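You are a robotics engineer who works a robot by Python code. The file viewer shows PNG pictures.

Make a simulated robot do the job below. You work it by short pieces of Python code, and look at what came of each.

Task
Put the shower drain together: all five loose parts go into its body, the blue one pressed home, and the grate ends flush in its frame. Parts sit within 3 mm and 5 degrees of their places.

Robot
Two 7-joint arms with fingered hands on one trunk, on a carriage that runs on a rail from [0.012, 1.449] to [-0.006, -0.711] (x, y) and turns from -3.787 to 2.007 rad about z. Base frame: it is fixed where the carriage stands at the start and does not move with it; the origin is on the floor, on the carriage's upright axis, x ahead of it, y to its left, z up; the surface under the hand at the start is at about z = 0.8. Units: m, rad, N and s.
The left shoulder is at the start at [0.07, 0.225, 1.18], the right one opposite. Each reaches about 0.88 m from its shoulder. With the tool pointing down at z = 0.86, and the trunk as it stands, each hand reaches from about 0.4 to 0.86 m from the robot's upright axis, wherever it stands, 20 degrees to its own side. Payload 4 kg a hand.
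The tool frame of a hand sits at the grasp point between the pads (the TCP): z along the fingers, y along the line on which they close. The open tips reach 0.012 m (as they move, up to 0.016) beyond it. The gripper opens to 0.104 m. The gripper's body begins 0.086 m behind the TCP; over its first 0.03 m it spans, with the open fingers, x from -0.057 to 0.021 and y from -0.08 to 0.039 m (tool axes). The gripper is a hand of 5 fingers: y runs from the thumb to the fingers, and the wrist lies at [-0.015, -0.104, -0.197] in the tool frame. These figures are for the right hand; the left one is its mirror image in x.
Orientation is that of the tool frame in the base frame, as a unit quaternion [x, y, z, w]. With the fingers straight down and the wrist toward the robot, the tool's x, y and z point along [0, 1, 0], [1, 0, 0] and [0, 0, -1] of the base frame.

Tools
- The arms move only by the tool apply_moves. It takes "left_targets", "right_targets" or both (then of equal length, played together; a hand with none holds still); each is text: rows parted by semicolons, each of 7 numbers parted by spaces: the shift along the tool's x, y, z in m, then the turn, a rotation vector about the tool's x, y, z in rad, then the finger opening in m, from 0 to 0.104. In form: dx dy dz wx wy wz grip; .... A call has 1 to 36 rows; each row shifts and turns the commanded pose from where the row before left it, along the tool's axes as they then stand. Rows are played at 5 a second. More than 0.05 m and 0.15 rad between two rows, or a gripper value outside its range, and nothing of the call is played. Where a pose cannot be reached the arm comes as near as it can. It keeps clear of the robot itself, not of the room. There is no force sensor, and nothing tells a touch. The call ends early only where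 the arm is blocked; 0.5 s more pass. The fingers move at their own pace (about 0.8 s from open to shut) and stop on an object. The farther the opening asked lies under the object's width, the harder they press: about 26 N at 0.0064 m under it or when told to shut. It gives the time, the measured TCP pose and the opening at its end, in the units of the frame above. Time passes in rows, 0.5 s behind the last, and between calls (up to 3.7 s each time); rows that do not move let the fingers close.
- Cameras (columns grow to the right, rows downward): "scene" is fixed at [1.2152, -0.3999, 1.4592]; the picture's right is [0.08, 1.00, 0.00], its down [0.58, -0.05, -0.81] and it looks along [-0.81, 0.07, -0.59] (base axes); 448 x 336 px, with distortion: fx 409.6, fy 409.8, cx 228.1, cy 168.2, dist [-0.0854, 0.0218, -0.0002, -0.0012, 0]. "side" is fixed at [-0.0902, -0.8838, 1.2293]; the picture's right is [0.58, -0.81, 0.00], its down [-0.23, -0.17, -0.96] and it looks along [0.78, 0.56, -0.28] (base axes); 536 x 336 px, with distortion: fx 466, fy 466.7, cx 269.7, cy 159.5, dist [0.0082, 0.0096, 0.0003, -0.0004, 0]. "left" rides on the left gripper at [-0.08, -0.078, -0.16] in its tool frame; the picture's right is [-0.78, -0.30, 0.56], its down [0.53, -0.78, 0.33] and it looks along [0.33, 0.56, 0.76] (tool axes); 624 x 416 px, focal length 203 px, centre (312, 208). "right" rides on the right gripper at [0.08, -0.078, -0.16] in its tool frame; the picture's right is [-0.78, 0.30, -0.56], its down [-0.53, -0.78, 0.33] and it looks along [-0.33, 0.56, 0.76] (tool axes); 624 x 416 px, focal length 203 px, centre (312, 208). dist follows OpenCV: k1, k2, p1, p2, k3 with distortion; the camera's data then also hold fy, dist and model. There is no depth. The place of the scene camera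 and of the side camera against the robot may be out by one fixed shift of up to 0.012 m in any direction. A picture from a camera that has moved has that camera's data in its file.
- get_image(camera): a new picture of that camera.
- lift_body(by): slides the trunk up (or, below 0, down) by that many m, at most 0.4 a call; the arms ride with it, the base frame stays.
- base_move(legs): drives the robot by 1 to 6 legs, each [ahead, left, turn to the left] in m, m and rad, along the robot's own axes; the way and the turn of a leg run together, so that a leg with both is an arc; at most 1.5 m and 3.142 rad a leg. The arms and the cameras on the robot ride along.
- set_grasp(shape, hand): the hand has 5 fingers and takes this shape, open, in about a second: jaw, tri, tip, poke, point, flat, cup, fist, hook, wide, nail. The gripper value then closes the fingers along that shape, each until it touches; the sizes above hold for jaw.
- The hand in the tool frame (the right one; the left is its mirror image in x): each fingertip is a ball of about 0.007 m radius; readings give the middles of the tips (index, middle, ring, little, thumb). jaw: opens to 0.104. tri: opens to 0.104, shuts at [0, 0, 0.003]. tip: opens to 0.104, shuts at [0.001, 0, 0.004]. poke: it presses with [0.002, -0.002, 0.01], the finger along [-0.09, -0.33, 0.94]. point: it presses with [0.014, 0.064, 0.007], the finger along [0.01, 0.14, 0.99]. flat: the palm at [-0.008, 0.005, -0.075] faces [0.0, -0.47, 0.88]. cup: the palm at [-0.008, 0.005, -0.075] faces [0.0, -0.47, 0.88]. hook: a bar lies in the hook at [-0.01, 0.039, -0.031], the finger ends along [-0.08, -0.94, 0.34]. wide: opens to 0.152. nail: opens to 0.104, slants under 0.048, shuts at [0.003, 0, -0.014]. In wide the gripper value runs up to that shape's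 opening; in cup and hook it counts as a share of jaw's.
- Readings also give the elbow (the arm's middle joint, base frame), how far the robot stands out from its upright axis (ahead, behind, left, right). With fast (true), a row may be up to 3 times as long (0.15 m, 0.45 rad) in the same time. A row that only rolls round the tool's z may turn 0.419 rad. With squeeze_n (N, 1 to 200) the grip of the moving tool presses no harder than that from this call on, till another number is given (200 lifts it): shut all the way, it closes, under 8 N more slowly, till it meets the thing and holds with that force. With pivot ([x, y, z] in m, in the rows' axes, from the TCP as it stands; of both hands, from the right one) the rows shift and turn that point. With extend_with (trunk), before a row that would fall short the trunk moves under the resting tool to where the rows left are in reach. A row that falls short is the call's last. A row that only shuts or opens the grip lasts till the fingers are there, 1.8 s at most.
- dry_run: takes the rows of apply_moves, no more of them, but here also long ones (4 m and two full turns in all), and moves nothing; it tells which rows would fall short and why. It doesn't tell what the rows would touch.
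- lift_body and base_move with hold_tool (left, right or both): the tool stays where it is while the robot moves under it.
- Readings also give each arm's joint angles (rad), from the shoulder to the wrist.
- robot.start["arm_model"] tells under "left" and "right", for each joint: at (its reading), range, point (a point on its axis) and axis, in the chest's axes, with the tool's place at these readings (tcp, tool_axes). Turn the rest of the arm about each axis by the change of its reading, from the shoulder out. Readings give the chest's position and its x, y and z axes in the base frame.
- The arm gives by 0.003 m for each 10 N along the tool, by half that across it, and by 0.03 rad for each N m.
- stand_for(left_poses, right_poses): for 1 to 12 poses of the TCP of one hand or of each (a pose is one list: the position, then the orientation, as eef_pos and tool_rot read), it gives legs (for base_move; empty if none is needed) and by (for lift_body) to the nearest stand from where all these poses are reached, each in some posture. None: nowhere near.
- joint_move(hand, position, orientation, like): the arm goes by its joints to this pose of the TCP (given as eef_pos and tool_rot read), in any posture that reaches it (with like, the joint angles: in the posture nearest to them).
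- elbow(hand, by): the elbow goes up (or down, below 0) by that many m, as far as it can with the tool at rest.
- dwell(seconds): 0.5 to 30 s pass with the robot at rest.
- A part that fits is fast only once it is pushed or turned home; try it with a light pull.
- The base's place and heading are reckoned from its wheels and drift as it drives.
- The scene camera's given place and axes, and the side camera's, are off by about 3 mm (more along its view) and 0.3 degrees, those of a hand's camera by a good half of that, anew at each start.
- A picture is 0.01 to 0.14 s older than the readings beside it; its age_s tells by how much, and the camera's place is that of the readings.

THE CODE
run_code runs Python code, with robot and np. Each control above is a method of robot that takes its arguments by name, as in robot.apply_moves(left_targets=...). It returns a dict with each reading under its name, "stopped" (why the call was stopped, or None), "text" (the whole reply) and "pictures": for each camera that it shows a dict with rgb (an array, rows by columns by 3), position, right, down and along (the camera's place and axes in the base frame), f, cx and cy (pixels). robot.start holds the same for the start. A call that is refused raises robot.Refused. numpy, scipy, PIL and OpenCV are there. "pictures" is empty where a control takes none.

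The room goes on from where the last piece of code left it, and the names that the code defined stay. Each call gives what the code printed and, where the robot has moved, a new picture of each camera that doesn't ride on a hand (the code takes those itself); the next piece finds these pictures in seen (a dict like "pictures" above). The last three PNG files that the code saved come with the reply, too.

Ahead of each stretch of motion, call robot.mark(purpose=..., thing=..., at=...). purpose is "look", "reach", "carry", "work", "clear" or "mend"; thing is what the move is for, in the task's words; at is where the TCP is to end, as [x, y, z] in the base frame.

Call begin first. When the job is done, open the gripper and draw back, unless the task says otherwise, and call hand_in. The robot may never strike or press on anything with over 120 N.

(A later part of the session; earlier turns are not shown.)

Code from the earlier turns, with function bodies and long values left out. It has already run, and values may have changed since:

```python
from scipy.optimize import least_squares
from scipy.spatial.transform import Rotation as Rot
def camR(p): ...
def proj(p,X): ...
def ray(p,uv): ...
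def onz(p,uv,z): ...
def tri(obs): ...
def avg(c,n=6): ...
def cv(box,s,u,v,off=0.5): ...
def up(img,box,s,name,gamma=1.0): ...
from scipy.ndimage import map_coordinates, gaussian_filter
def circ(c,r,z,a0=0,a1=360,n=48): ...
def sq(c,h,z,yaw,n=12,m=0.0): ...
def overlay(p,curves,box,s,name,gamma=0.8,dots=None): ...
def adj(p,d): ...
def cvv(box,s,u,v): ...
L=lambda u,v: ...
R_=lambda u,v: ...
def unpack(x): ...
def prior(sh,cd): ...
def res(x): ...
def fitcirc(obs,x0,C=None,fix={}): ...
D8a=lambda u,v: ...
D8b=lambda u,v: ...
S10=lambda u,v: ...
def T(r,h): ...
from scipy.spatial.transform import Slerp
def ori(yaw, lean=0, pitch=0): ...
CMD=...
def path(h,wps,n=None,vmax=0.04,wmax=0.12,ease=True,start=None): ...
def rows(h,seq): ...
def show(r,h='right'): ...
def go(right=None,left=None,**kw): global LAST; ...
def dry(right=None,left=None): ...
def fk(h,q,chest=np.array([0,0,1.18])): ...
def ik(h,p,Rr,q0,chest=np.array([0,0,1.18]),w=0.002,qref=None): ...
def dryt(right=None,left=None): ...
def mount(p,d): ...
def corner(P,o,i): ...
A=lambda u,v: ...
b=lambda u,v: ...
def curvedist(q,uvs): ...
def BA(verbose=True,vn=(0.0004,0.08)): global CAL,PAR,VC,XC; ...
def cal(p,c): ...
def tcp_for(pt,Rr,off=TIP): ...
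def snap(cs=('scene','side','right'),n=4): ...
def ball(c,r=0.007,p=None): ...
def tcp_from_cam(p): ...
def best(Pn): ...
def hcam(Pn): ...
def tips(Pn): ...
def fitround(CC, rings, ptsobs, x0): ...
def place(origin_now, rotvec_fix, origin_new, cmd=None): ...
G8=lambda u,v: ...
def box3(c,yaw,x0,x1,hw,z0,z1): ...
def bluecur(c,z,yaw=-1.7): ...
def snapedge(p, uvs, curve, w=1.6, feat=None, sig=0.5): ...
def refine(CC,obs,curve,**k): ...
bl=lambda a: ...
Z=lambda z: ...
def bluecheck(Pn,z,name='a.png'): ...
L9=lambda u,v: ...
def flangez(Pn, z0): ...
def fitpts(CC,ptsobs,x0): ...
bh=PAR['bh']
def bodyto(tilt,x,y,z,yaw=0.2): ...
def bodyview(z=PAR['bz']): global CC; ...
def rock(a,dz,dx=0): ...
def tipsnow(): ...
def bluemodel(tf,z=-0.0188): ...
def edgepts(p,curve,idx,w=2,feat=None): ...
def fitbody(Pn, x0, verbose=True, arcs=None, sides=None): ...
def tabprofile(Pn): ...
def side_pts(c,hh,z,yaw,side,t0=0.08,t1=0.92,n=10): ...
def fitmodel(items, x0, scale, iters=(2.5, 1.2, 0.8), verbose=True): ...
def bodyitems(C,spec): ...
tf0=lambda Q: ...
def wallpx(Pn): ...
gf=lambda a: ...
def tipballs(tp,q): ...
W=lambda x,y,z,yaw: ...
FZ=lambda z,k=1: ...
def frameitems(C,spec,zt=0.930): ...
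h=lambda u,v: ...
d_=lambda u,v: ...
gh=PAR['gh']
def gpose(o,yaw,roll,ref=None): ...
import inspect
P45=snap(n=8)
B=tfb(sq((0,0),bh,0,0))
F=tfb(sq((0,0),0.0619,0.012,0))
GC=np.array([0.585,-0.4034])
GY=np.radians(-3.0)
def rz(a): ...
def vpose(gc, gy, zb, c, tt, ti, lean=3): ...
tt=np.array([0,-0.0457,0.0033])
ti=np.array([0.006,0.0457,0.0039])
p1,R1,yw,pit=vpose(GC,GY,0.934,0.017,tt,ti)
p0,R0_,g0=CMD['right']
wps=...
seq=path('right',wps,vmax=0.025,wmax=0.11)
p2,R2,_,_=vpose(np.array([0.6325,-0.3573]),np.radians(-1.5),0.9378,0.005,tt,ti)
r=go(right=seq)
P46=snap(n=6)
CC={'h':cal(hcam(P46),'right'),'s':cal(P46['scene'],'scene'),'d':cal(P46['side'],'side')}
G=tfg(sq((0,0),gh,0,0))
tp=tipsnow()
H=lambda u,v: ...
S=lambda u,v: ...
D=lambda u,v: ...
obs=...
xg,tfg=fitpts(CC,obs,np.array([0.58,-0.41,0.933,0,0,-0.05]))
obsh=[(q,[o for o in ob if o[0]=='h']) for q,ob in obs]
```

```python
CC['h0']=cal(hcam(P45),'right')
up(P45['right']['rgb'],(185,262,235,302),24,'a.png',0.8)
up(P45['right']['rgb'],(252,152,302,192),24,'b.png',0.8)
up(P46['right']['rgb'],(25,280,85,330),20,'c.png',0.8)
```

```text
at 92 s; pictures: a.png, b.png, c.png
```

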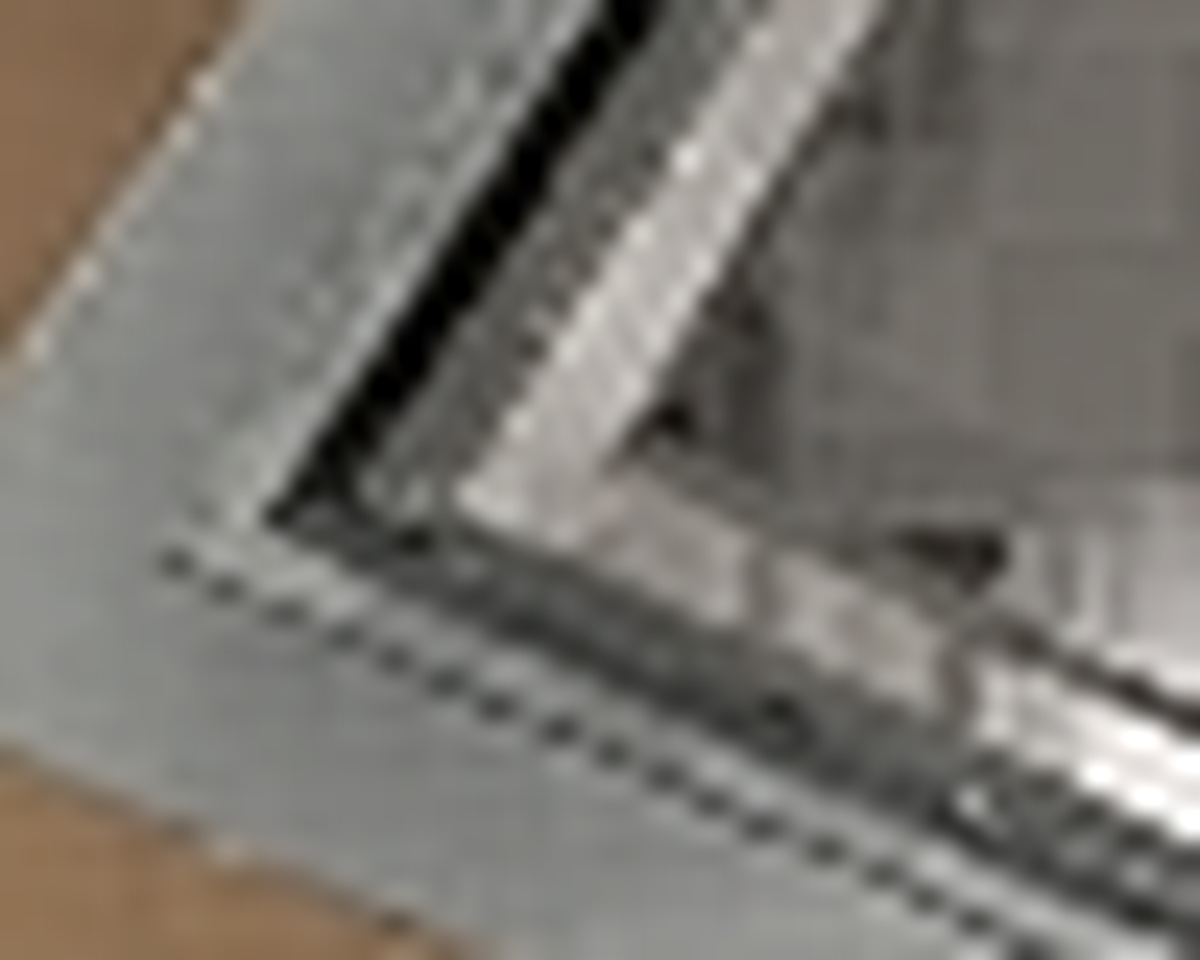

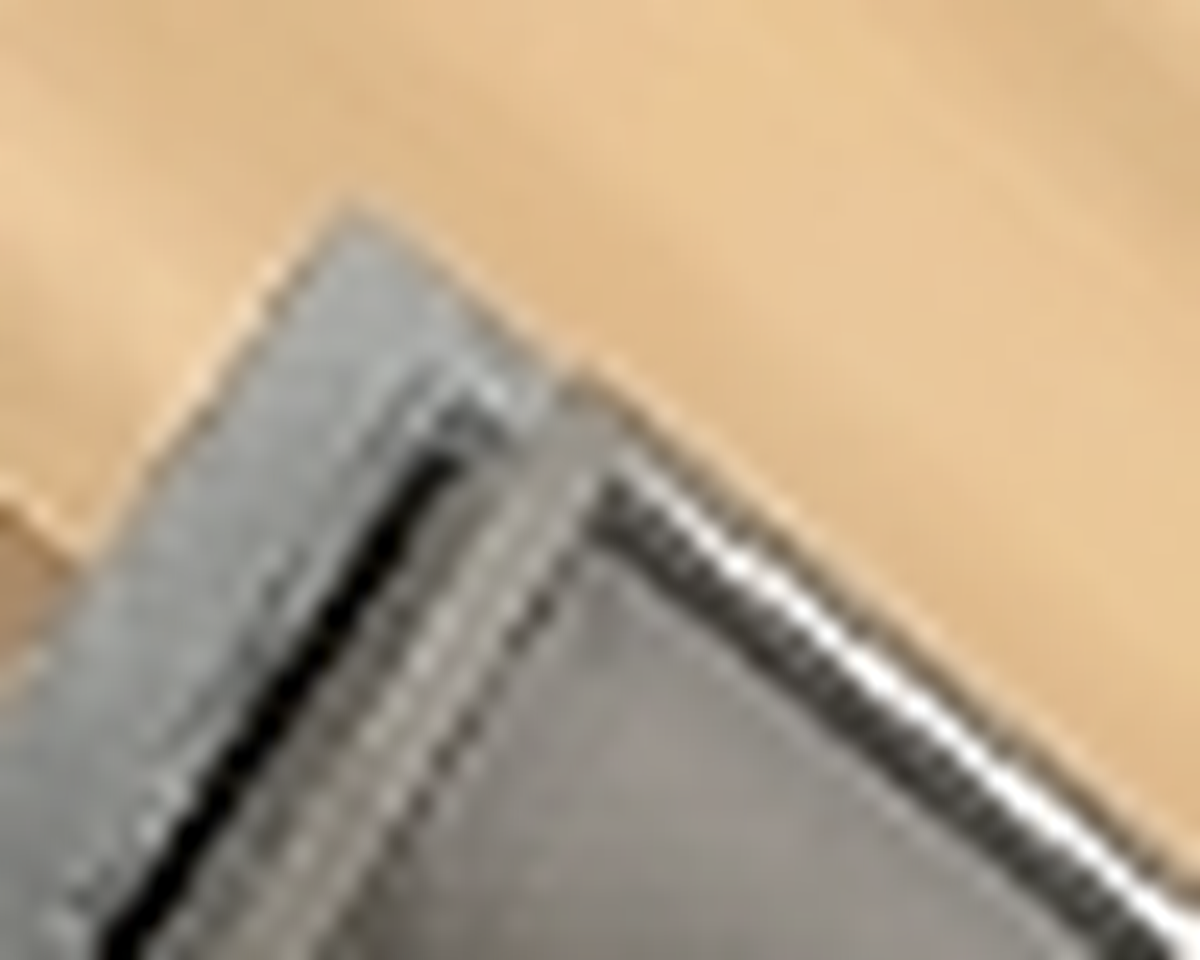

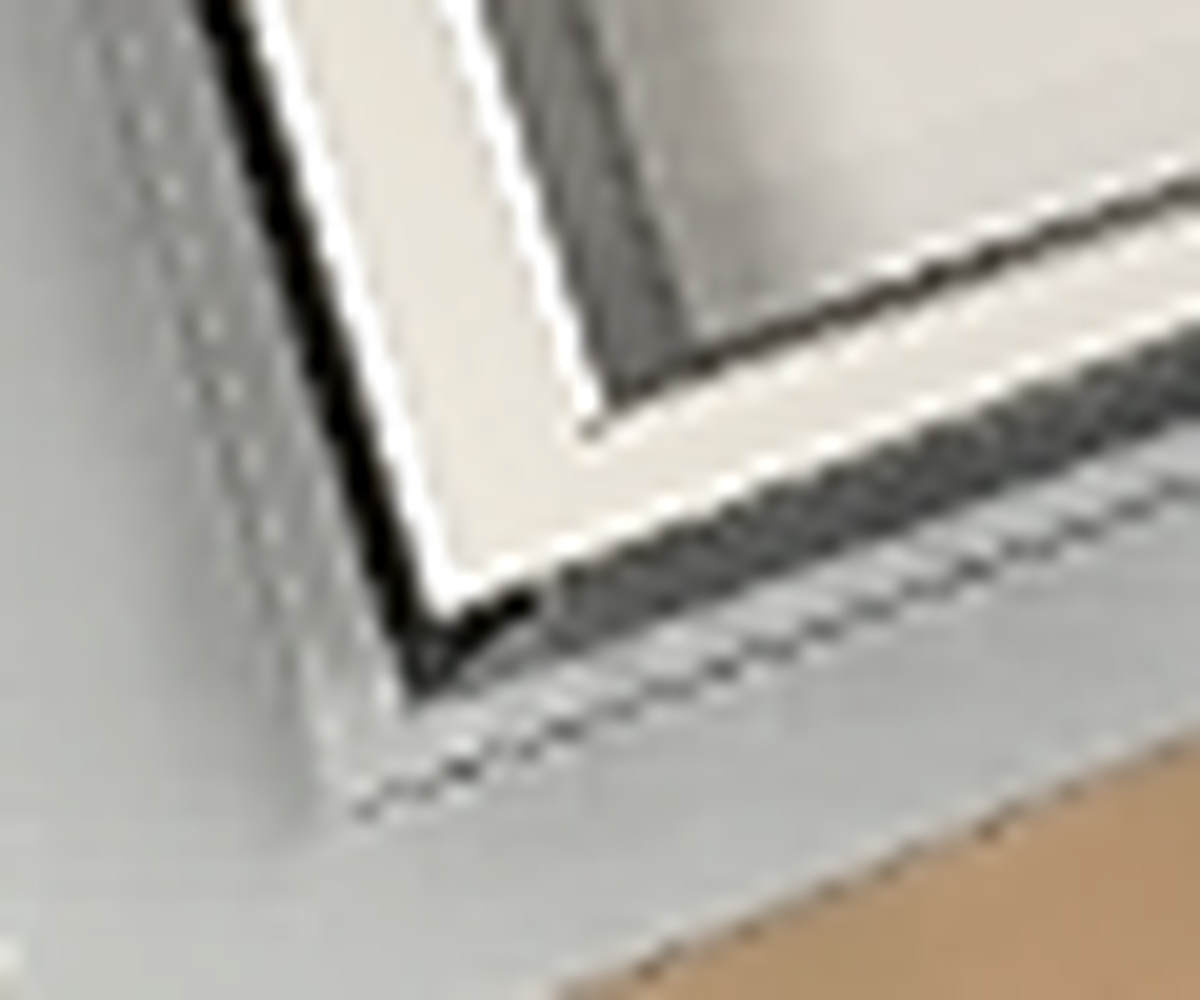

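```python
A=lambda u,v:('h0',cvv((185,262),24,u,v));Bq=lambda u,v:('h0',cvv((252,152),24,u,v));C_=lambda u,v:('h',cvv((25,280),20,u,v));E_=lambda u,v:('h',cvv((0,60),4,u,v))
S=lambda u,v:('s',cvv((130,150),8,u,v))
ob=[((-1,1),'o',[A(447,505),C_(438,628)]),((-1,1),'i',[A(603,462),C_(600,425)]),((1,1),'o',[Bq(578,368)]),((1,1),'i',[Bq(607,465)]),((1,-1),'o',[E_(879,177)]),((1,-1),'i',[E_(868,187)])]
def res(x):
    o=[]
    for k,t,l in ob:
        Q=np.r_[x[:2]+rz(x[3])@(np.array(k)*(x[4] if t=='o' else x[5])),x[2]]
        for v,uv in l:o+=list(proj(CC[v],Q)[0]-uv)
    return np.array(o)
s=least_squares(res,[0.633,-0.357,0.93,-0.02,0.062,0.059],x_scale=[.001,.001,.001,.02,.001,.001]);print(s.x,np.degrees(s.x[3]),s.fun.round(2))
xf=s.x
# recess depth from the inner corner's foot
Q=np.r_[xf[:2]+rz(xf[3])@(np.array([-1,1])*xf[5]),xf[2]]
for dz in (0,.002,.003,.004,.005):print(dz,(proj(CC['h'],Q-[0,0,dz])[0]-np.array([25,280]))*20)
```

```text
[ 0.6316 -0.3568  0.9325 -0.024   0.0616  0.0585] -1.376797559069535 [-0.22  0.32 -0.14 -0.21 -0.11 -0.21  0.05  0.    0.04  0.39 -0.07  0.25 -0.24 -0.29  0.3  -0.14]
0 [601.0079 425.0355]
0.002 [628.692  422.8321]
0.003 [642.224 421.755]
0.004 [655.5554 420.6939]
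0.005 [668.6907 419.6484]
at 92 s; pictures: none, as the robot has not moved
```

```python
tt=np.array([0.0004,-0.0466,0.0030]);ti=np.array([0.0063,0.0452,0.0040])
pb,Rb=best(P46);off=pb-CMD['right'][0];print('off',off)
FC=xf[:2].copy();FY=xf[3]
pa,Ra,_,_=vpose(xg[:2],xg[5],0.9345,0.007,tt,ti)
pe,Re,yw,pit=vpose(FC-0.008,FY,0.9375,0.0063,tt,ti)
g=CMD['right'][2]
seq=path('right',[(pa-off,Ra,g),(pe-off,Re,g)],vmax=0.008,n=11)
for s_ in seq:print(s_[0])
robot.mark(purpose='mend',thing='grate',at=[float(v) for v in pe])
r=go(right=seq)
P47=snap(n=6)
CC={'h':cal(hcam(P47),'right'),'s':cal(P47['scene'],'scene'),'d':cal(P47['side'],'side')}
tp=tips(P47);print(tp)
G=sq(FC-0.008,gh,0.935,FY);F=sq(FC,0.0616,0.9325,FY)
overlay(CC['s'],[G,F],(160,160,290,270),10,'a.png')
overlay(CC['d'],[G,F]+tipballs(tp[[0,4]],CC['d']),(205,140,325,220),11,'b.png')
overlay(CC['h'],[G,F]+tipballs(tp[[0,4]],CC['h']),(100,120,360,360),5,'c.png')
```

```text
off [ 0.0006 -0.0007 -0.0012]
[ 0.5412 -0.4422  0.9383]
[ 0.5449 -0.4385  0.9389]
[ 0.5494 -0.434   0.9395]
[ 0.5546 -0.429   0.9401]
[ 0.5602 -0.4236  0.9407]
[ 0.5659 -0.4182  0.9412]
[ 0.5716 -0.4129  0.9416]
[ 0.5769 -0.408   0.942 ]
[ 0.5817 -0.4037  0.9422]
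[ 0.5857 -0.4001  0.9423]
[ 0.5888 -0.3974  0.9423]
t 94.5 stopped None right [ 0.5884 -0.3982  0.943 ] meas-cmd mm [-0.4 -0.8  0.7] rot deg [ 0.06 -0.01 -0.13] grip 0.0483
 tips [[0.0049, 0.0321, 0.0037], [-0.0112, 0.0311, 0.0034], [-0.0267, 0.0263, -0.001], [-0.0426, 0.0287, -0.0122], [-0.0006, -0.0322, 0.0037]] elbow [0.2557, -0.4735, 1.0361] chest [0.0001, 0.0, 1.1802] q [0.843, 0.852, -0.665, 1.733, 0.461, -1.826, 1.234]
[[ 0.6128 -0.4198  0.9392]
 [ 0.5999 -0.4293  0.9403]
 [ 0.585  -0.4354  0.9455]
 [ 0.5748 -0.4469  0.9575]
 [ 0.5673 -0.3741  0.9386]]
at 95 s; pictures: scene, side, a.png, b.png, c.png
```

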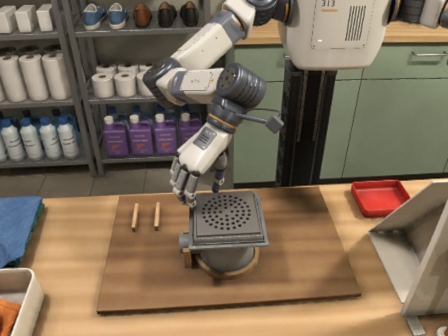

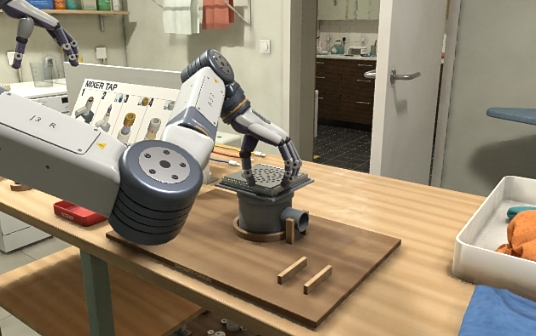

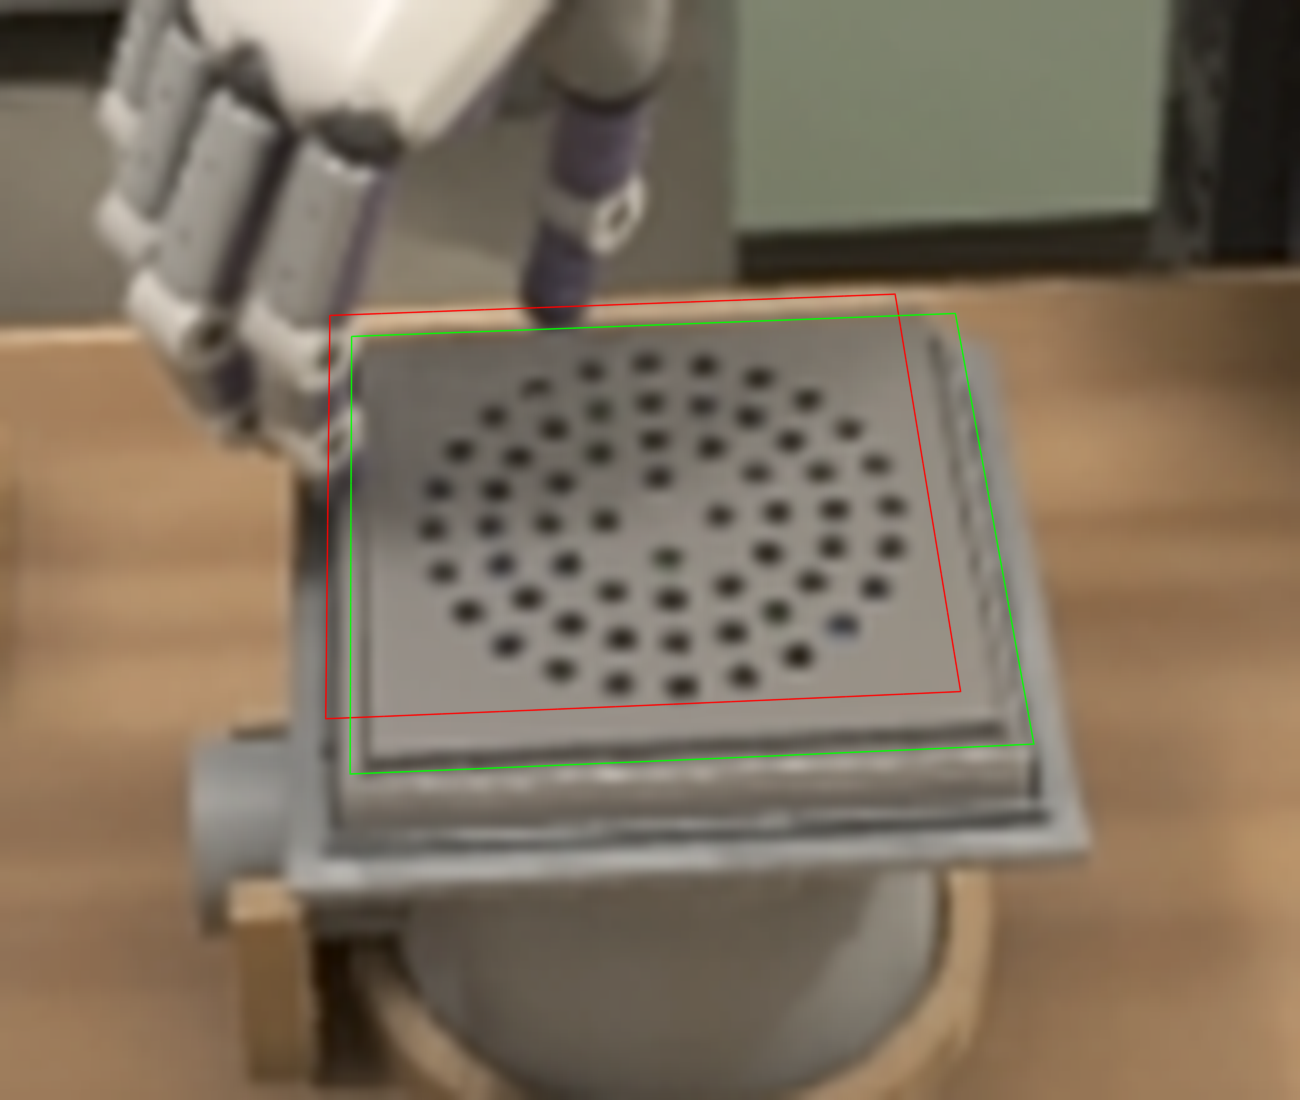

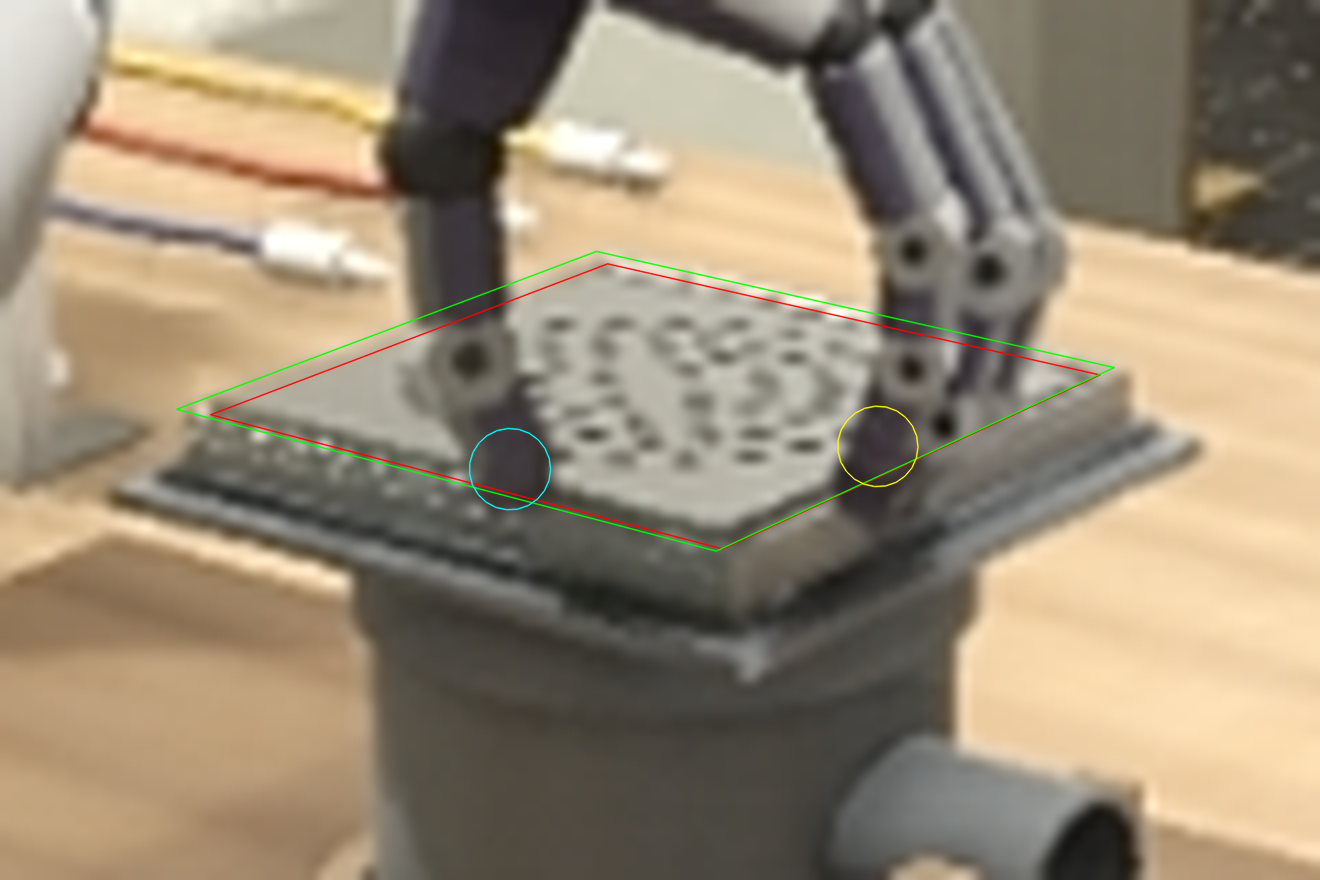

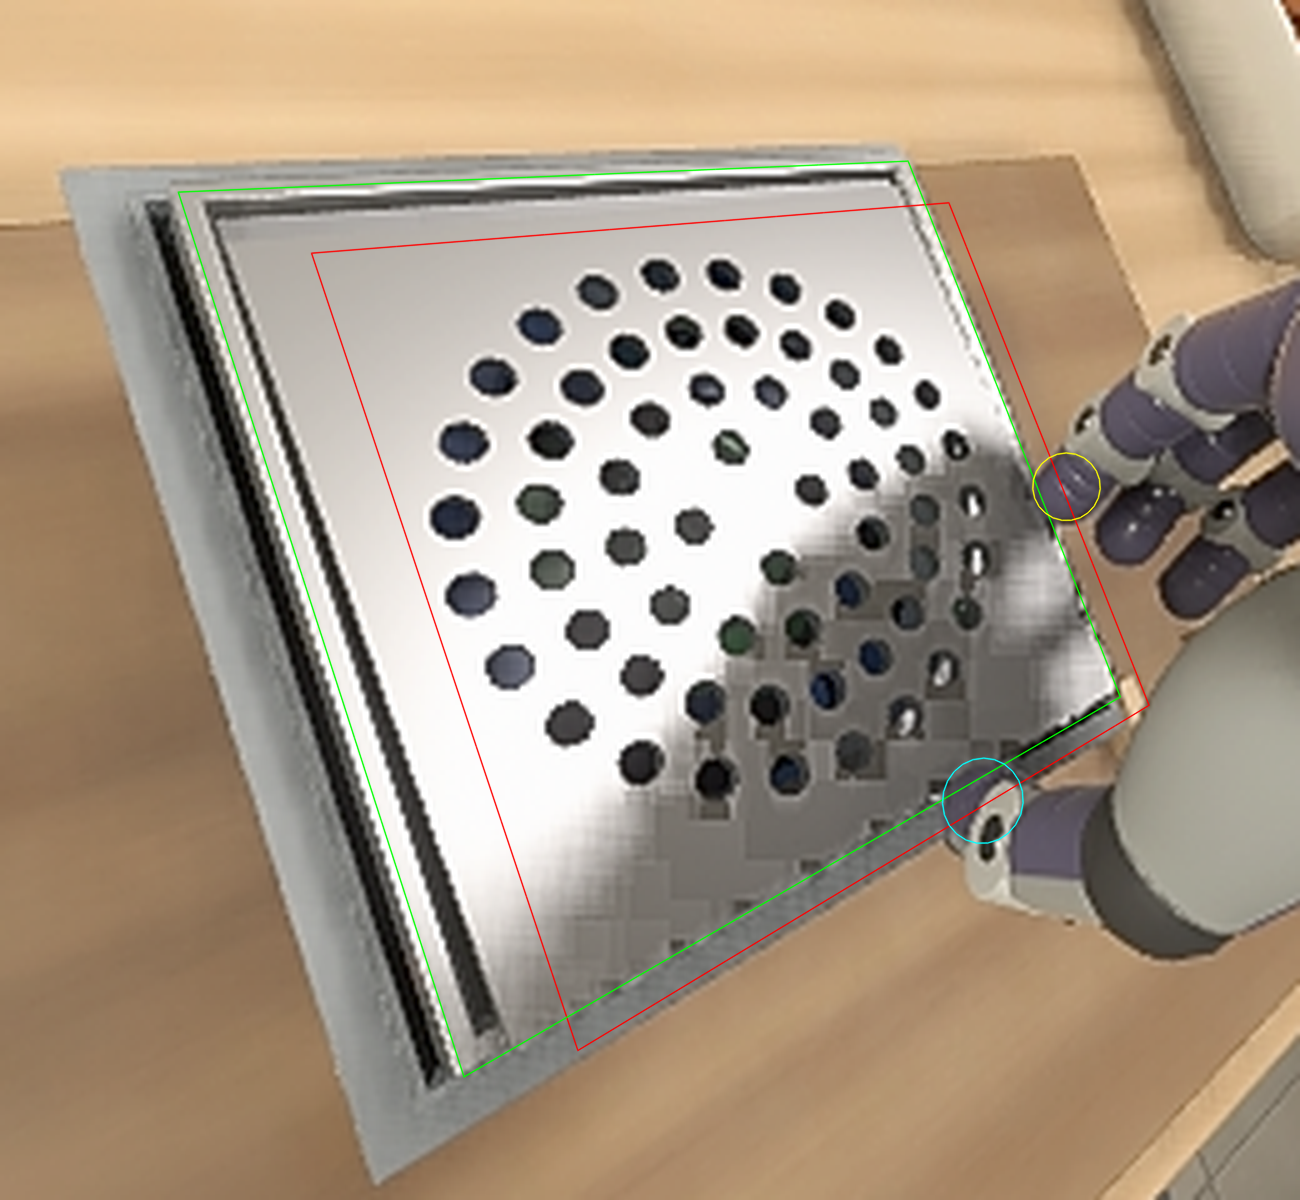

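```python
P48=snap(n=8)
print(tipsnow())
CC={'h':cal(hcam(P47),'right'),'s':cal(P48['scene'],'scene'),'d':cal(P48['side'],'side')}
CC['h']['rgb']=P48['right']['rgb']
up(P48['scene']['rgb'],(175,175,280,260),12,'a.png',0.8)
up(P48['side']['rgb'],(210,155,320,210),12,'b.png',0.7)
up(P48['right']['rgb'],(105,135,345,365),6,'c.png',0.9)
```

```text
[[ 0.613 -0.419  0.938]
 [ 0.6   -0.428  0.94 ]
 [ 0.585 -0.435  0.943]
 [ 0.575 -0.445  0.956]
 [ 0.567 -0.374  0.938]]
at 95 s; pictures: scene, side, a.png, b.png, c.png
```

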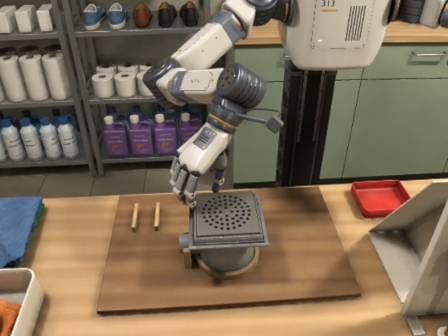

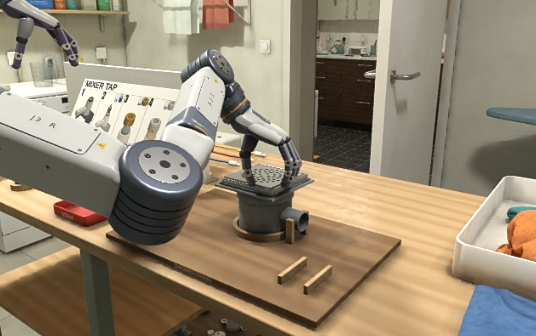

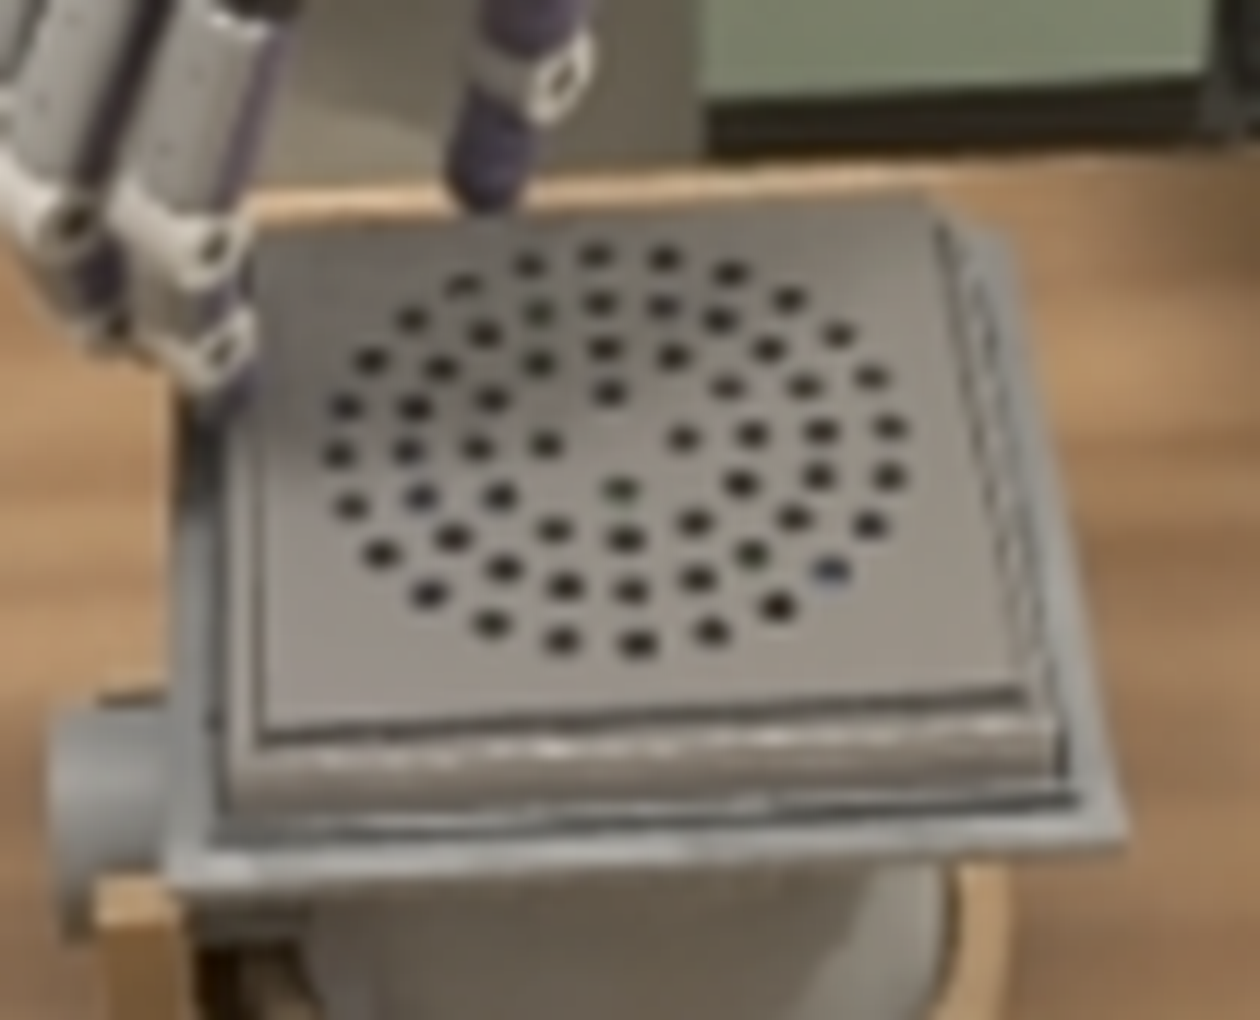

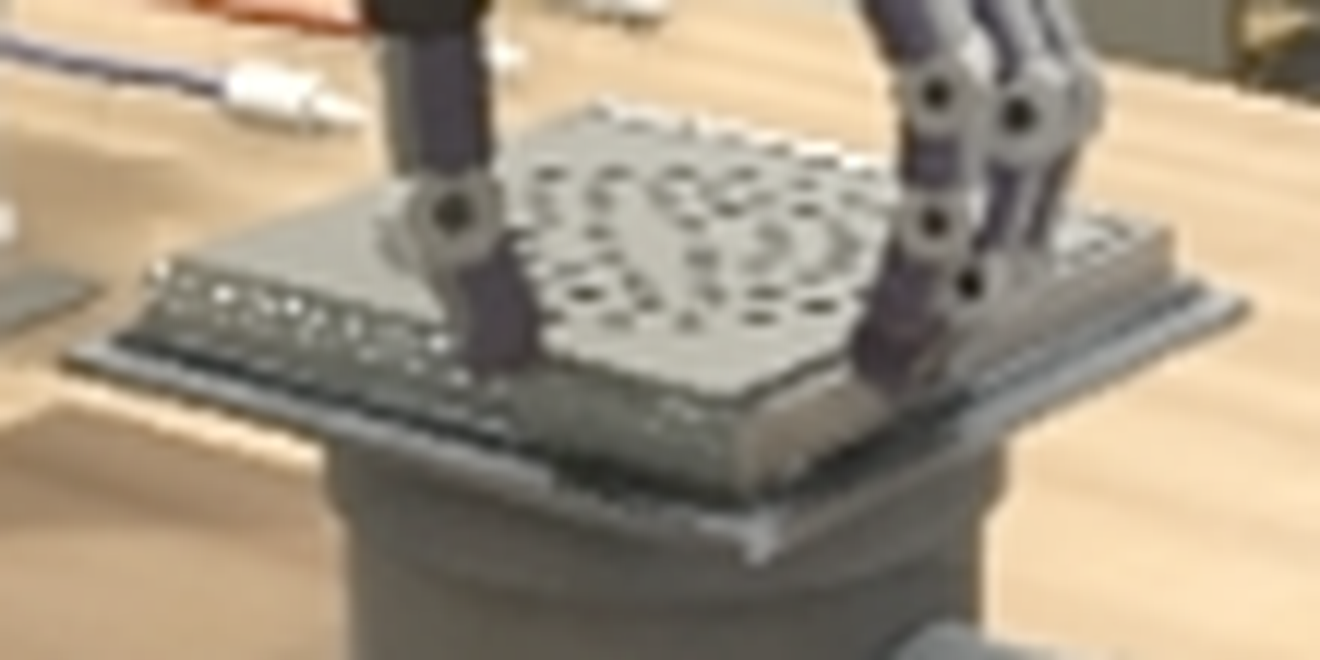

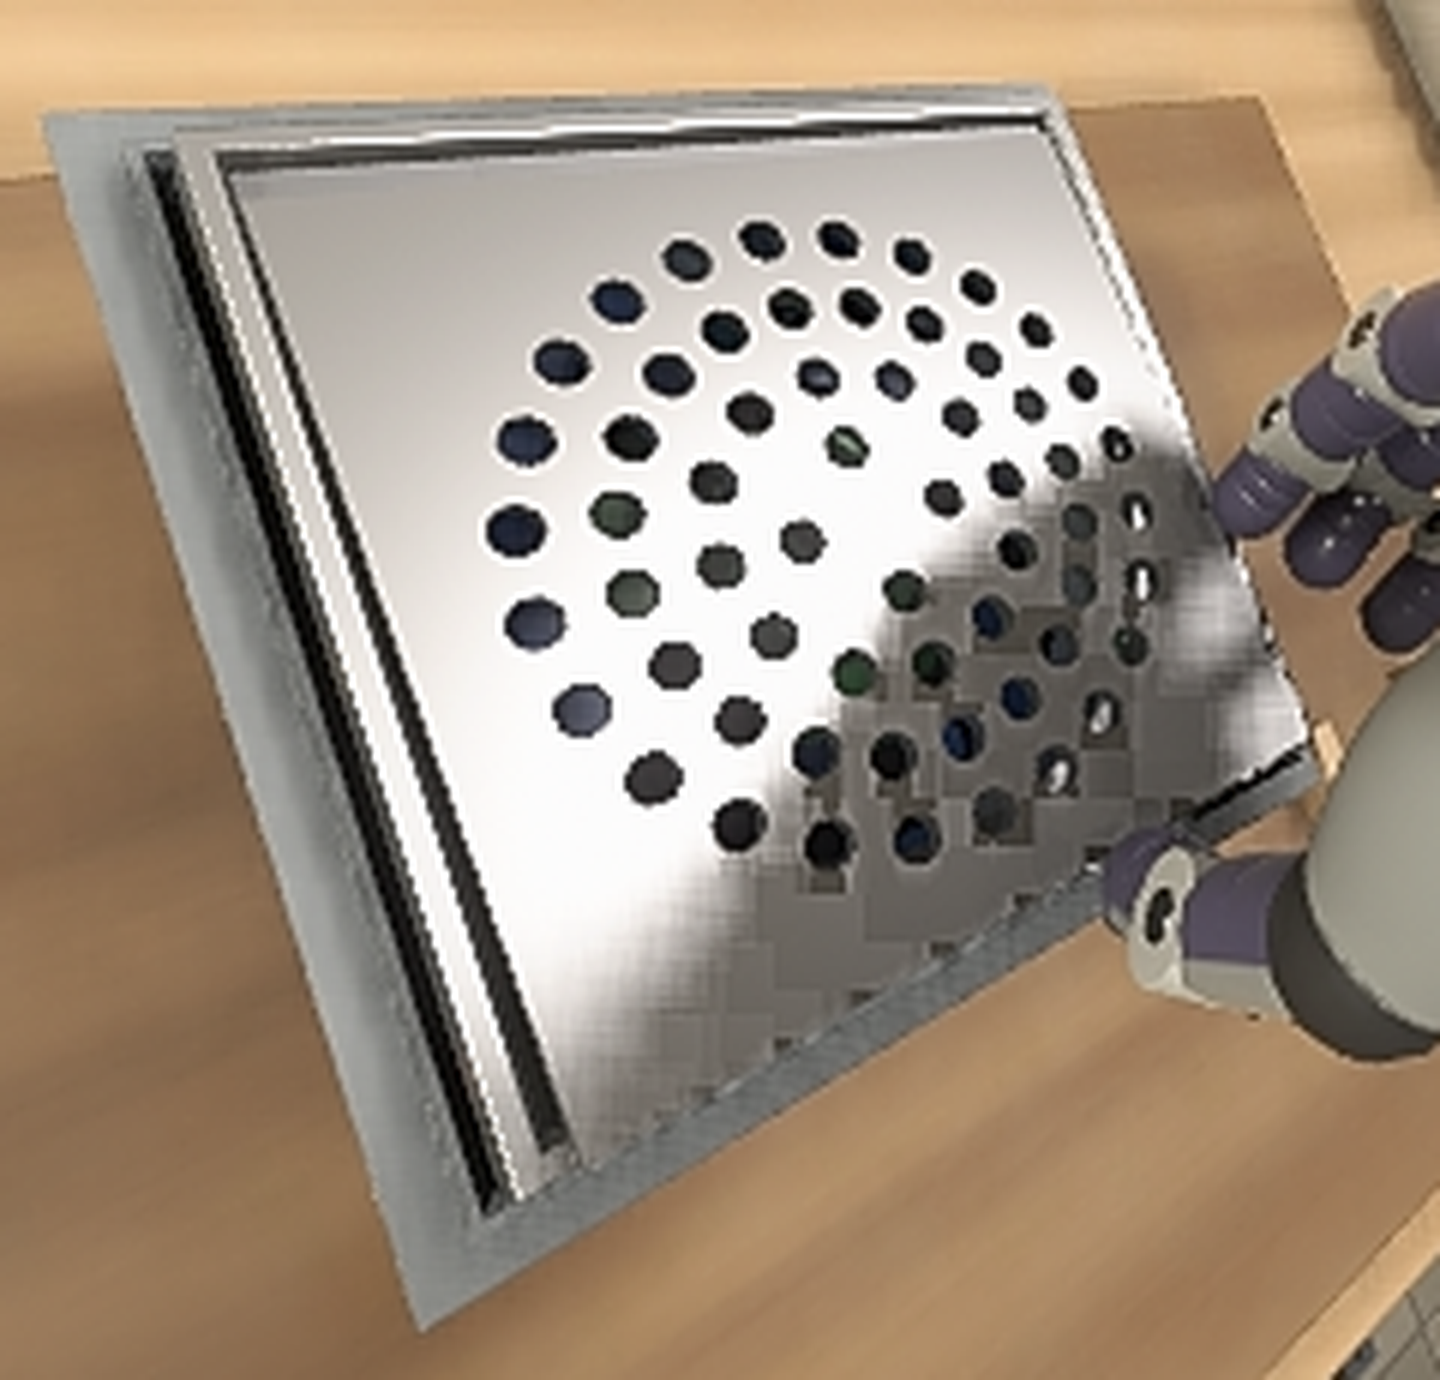

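```python
from scipy.ndimage import label,center_of_mass,median_filter,binary_erosion
def holes(p,tf,sz=13,thr=0.72):
    g=p['rgb'].astype(float).mean(2);bg=median_filter(g,sz)
    return g,bg
def pattern(rr):
    o=[]
    for r_,n in zip(rr,(4,12,20,24)):
        a=np.arange(n)*2*np.pi/n;o.append(np.c_[r_*np.cos(a),r_*np.sin(a),0*a])
    return np.vstack(o)
def centroids(p,X,Rg,rh=0.0026):
    # darkness-weighted centroid of each hole, found in the grate's own plane
    g=p['rgb'].astype(float).mean(2);out=[];ok=[]
    u=np.linspace(-1,1,31)*0.0048;U,V=np.meshgrid(u,u);Rr=np.hypot(U,V)
    for x in X:
        Pw=x+Rg.apply(np.c_[U.ravel(),V.ravel(),0*U.ravel()]);uv=proj(p,Pw)-0.5
        im=map_coordinates(g,[uv[:,1],uv[:,0]],order=1).reshape(U.shape)
        ring=im[(Rr>0.0040)&(Rr<0.0048)];bg=np.median(ring);lo=np.percentile(im[Rr<0.003],25)
        w=np.clip((bg-im)/max(bg-lo,1),0,1);w=np.clip((w-0.3)/0.4,0,1)*(Rr<0.0043)
        if w.sum()<1: out.append(proj(p,x)[0]);ok.append(False);continue
        c=np.array([(w*U).sum(),(w*V).sum(),0])/w.sum()
        out.append(proj(p,x+Rg.apply(c))[0]);ok.append(bg-lo>25 and ring.std()<0.25*(bg-lo))
    return np.array(out),np.array(ok)
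def fitholes(cams,x0,rr,freer=False,it=4):
    x=np.r_[x0,rr]
    for _ in range(it):
        Rg=Rot.from_rotvec(x[3:6]);X=Rg.apply(pattern(x[6:]))+x[:3]
        Ob=[centroids(p,X,Rg) for p in cams]
        def f(y):
            X=Rot.from_rotvec(y[3:6]).apply(pattern(y[6:]))+y[:3]
            e=[(proj(p,X)-o)[k].ravel() for p,(o,k) in zip(cams,Ob)]
            e.append((y[6:]-rr)*1e5 if not freer else np.array([(y[2]-x0[2])*1e5]))
            return np.concatenate(e)
        s=least_squares(f,x,x_scale=[.001]*3+[.02]*3+[.001]*4,loss='soft_l1',f_scale=.2);x=s.x
    print('c',x[:3].round(4),'rot',np.degrees(x[3:6]).round(2),'r',(x[6:]*1000).round(2),'rms',np.sqrt(np.mean(s.fun**2)).round(2),[int(k.sum()) for o,k in Ob]);return x
h46=cal(hcam(P46),'right')
for uv in [(547,638),(485,595),(428,563),(382,508),(514,548),(458,519),(423,466)]:
    w_=onz(h46,np.array([cvv((100,60),4,*uv)]),0.935)[0];q=rz(-xg[5])@(w_[:2]-xg[:2]);print((np.hypot(*q)*1000).round(1),np.degrees(np.arctan2(q[1],q[0])).round(1))
```

```text
11.3 90.3
22.6 60.8
33.6 55.0
44.5 45.7
22.3 30.9
33.3 36.4
44.5 30.5
at 95 s; pictures: none, as the robot has not moved
```

```python
x46=fitholes([h46],np.r_[xg[:2],0.935,0,0,xg[5]],np.array([.0112,.0223,.0334,.0445]),freer=True)
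RR=x46[6:].copy()
H=lambda u,v:('h',cvv((105,135),6,u,v))
o4=[((RR[0],0,0),[H(846,447)]),((0,RR[0],0),[H(803,541)]),((-RR[0],0,0),[H(903,591)]),((0,-RR[0],0),[H(943,498)]),((RR[3],0,0),[H(688,261)]),((0,RR[3],0),[H(582,711)]),((-RR[3],0,0),[H(1057,772)]),((0,-RR[3],0),[H(1082,384)])]
x0,_=fitpts(CC,o4,np.r_[FC,0.933,0,0,FY])
x48=fitholes([CC['h']],x0,RR)
x48s=fitholes([CC['s']],x0,RR)
x48b=fitholes([CC['h'],CC['s']],x0,RR)
fo=[((0.0616,0.0616,0),[H(174,131)]),((0.0585,0.0585,0),[H(213,150)]),((-0.0616,0.0616,0),[H(519,1203)]),((0.0616,-0.0616,0),[H(1052,103)]),((0.0585,-0.0585,0),[H(1041,113)]),((-0.0616,-0.0616,0),[H(1309,744)])]
xfr,tff=fitpts(CC,fo,np.r_[FC,0.9325,0,0,FY])
bo=[((bh,bh,0),[H(42,117)]),((-bh,bh,0),[H(420,1334)]),((bh,-bh,0),[H(1042,83)]),((-bh,-bh,0),[H(1322,779)])]
xbo,_=fitpts(CC,bo,np.r_[FC,0.918,0,0,FY])
tg=lambda Q:Rot.from_rotvec(x48[3:6]).apply(Q)+x48[:3]
overlay(CC['h'],[tg(sq((0,0),gh,0,0)),tff(sq((0,0),0.0616,0,0)),tff(sq((0,0),0.0585,0,0))],(105,135,345,365),6,'c.png',0.9)
K=np.array([[1,1,0],[-1,1,0],[-1,-1,0],[1,-1,0]])*gh
print((Rot.from_rotvec(xfr[3:]).inv().apply(tg(K)-xfr[:3])*1000).round(1))
```

```text
c [ 0.584  -0.4032  0.935 ] rot [-0.2   0.38 -2.9 ] r [10.99 22.23 33.33 44.44] rms 0.21 [46]
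origin [ 0.6288 -0.3568  0.9341] rot deg [ 0.5949  1.6398 14.361 ] rms 1.64
c [ 0.6291 -0.3572  0.9333] rot [ 0.13  1.94 14.68] r [10.99 22.23 33.33 44.44] rms 0.13 [19]
c [ 0.6085 -0.3546  0.9152] rot [ 4.6   4.88 12.39] r [10.99 22.23 33.33 44.44] rms 0.22 [14]
c [ 0.6292 -0.3574  0.933 ] rot [ 0.09  1.83 14.72] r [10.99 22.23 33.33 44.44] rms 0.28 [19, 19]
origin [ 0.6325 -0.356   0.9331] rot deg [ 1.0258  0.4221 -1.3419] rms 0.34
origin [ 0.6329 -0.3562  0.9192] rot deg [-0.0798  0.5072 -1.327 ] rms 0.24
[[ 36.2  70.1  -2.3]
 [-74.7  38.3   1.3]
 [-42.8 -72.7   2.7]
 [ 68.1 -40.9  -0.8]]
at 95 s; pictures: c.png
```

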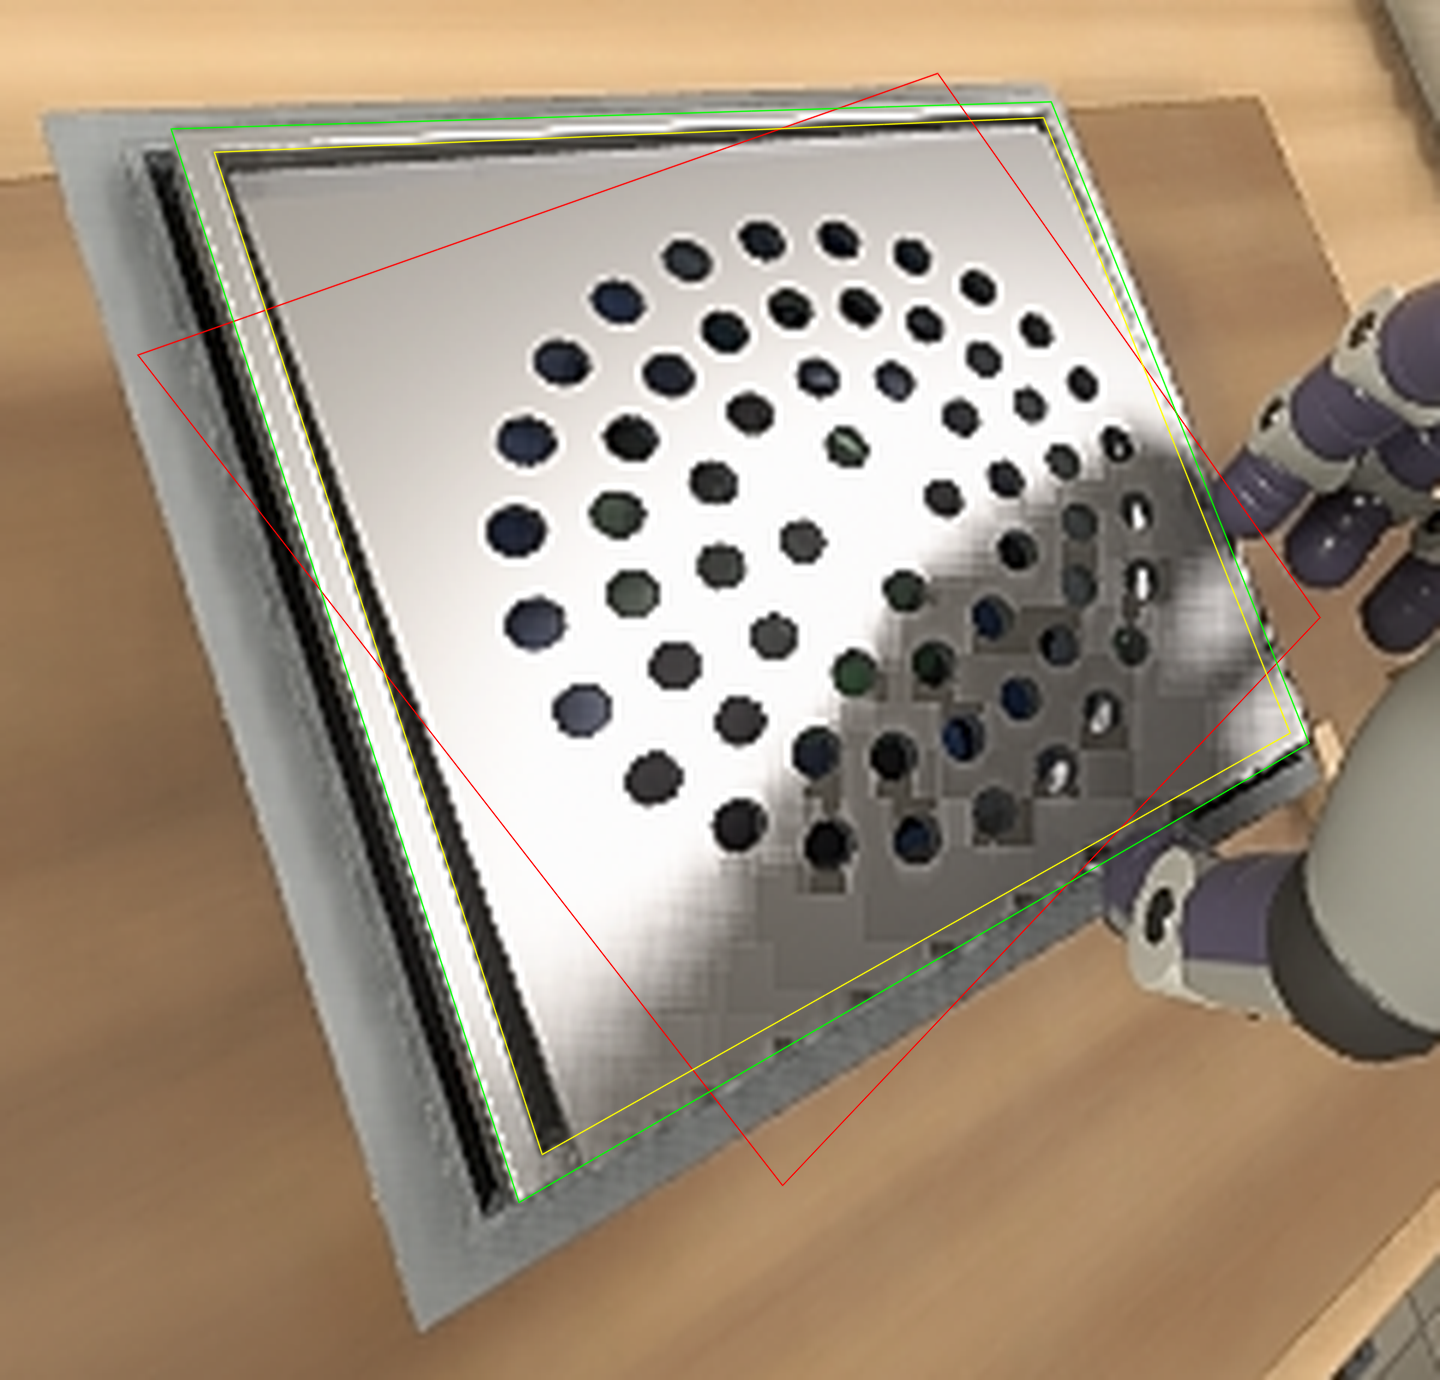

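```python
x0=x48.copy()[:6];x0[5]-=np.radians(15)
x48=fitholes([CC['h']],x0,RR)
x48s=fitholes([CC['s']],x0,RR)
x48b=fitholes([CC['h'],CC['s']],x0,RR)
tg=lambda Q:Rot.from_rotvec(x48[3:6]).apply(Q)+x48[:3]
overlay(CC['h'],[tg(sq((0,0),gh,0,0)),tff(sq((0,0),0.0616,0,0)),tff(sq((0,0),0.0585,0,0))],(105,135,345,365),6,'c.png',0.9)
print((Rot.from_rotvec(xfr[3:]).inv().apply(tg(K)-xfr[:3])*1000).round(1))
print(tg(K))
up(P48['right']['rgb'],(175,305,235,355),20,'a.png',0.8)
up(P48['right']['rgb'],(130,148,180,188),24,'b.png',0.9)
```

```text
c [ 0.6291 -0.3572  0.9333] rot [-0.11  1.92 -0.34] r [10.99 22.23 33.33 44.44] rms 0.12 [47]
c [ 0.626  -0.3583  0.9303] rot [ 0.01  2.16 -0.25] r [10.99 22.23 33.33 44.44] rms 0.08 [60]
c [ 0.6292 -0.3575  0.9329] rot [-0.23  1.7  -0.29] r [10.99 22.23 33.33 44.44] rms 0.29 [47, 43]
[[ 53.4  57.4  -2.4]
 [-62.   55.4   0.6]
 [-60.  -60.    2.9]
 [ 55.4 -58.   -0.1]]
[[ 0.6872 -0.2999  0.9313]
 [ 0.5718 -0.2992  0.9351]
 [ 0.5711 -0.4146  0.9354]
 [ 0.6865 -0.4153  0.9315]]
at 95 s; pictures: c.png, a.png, b.png
```

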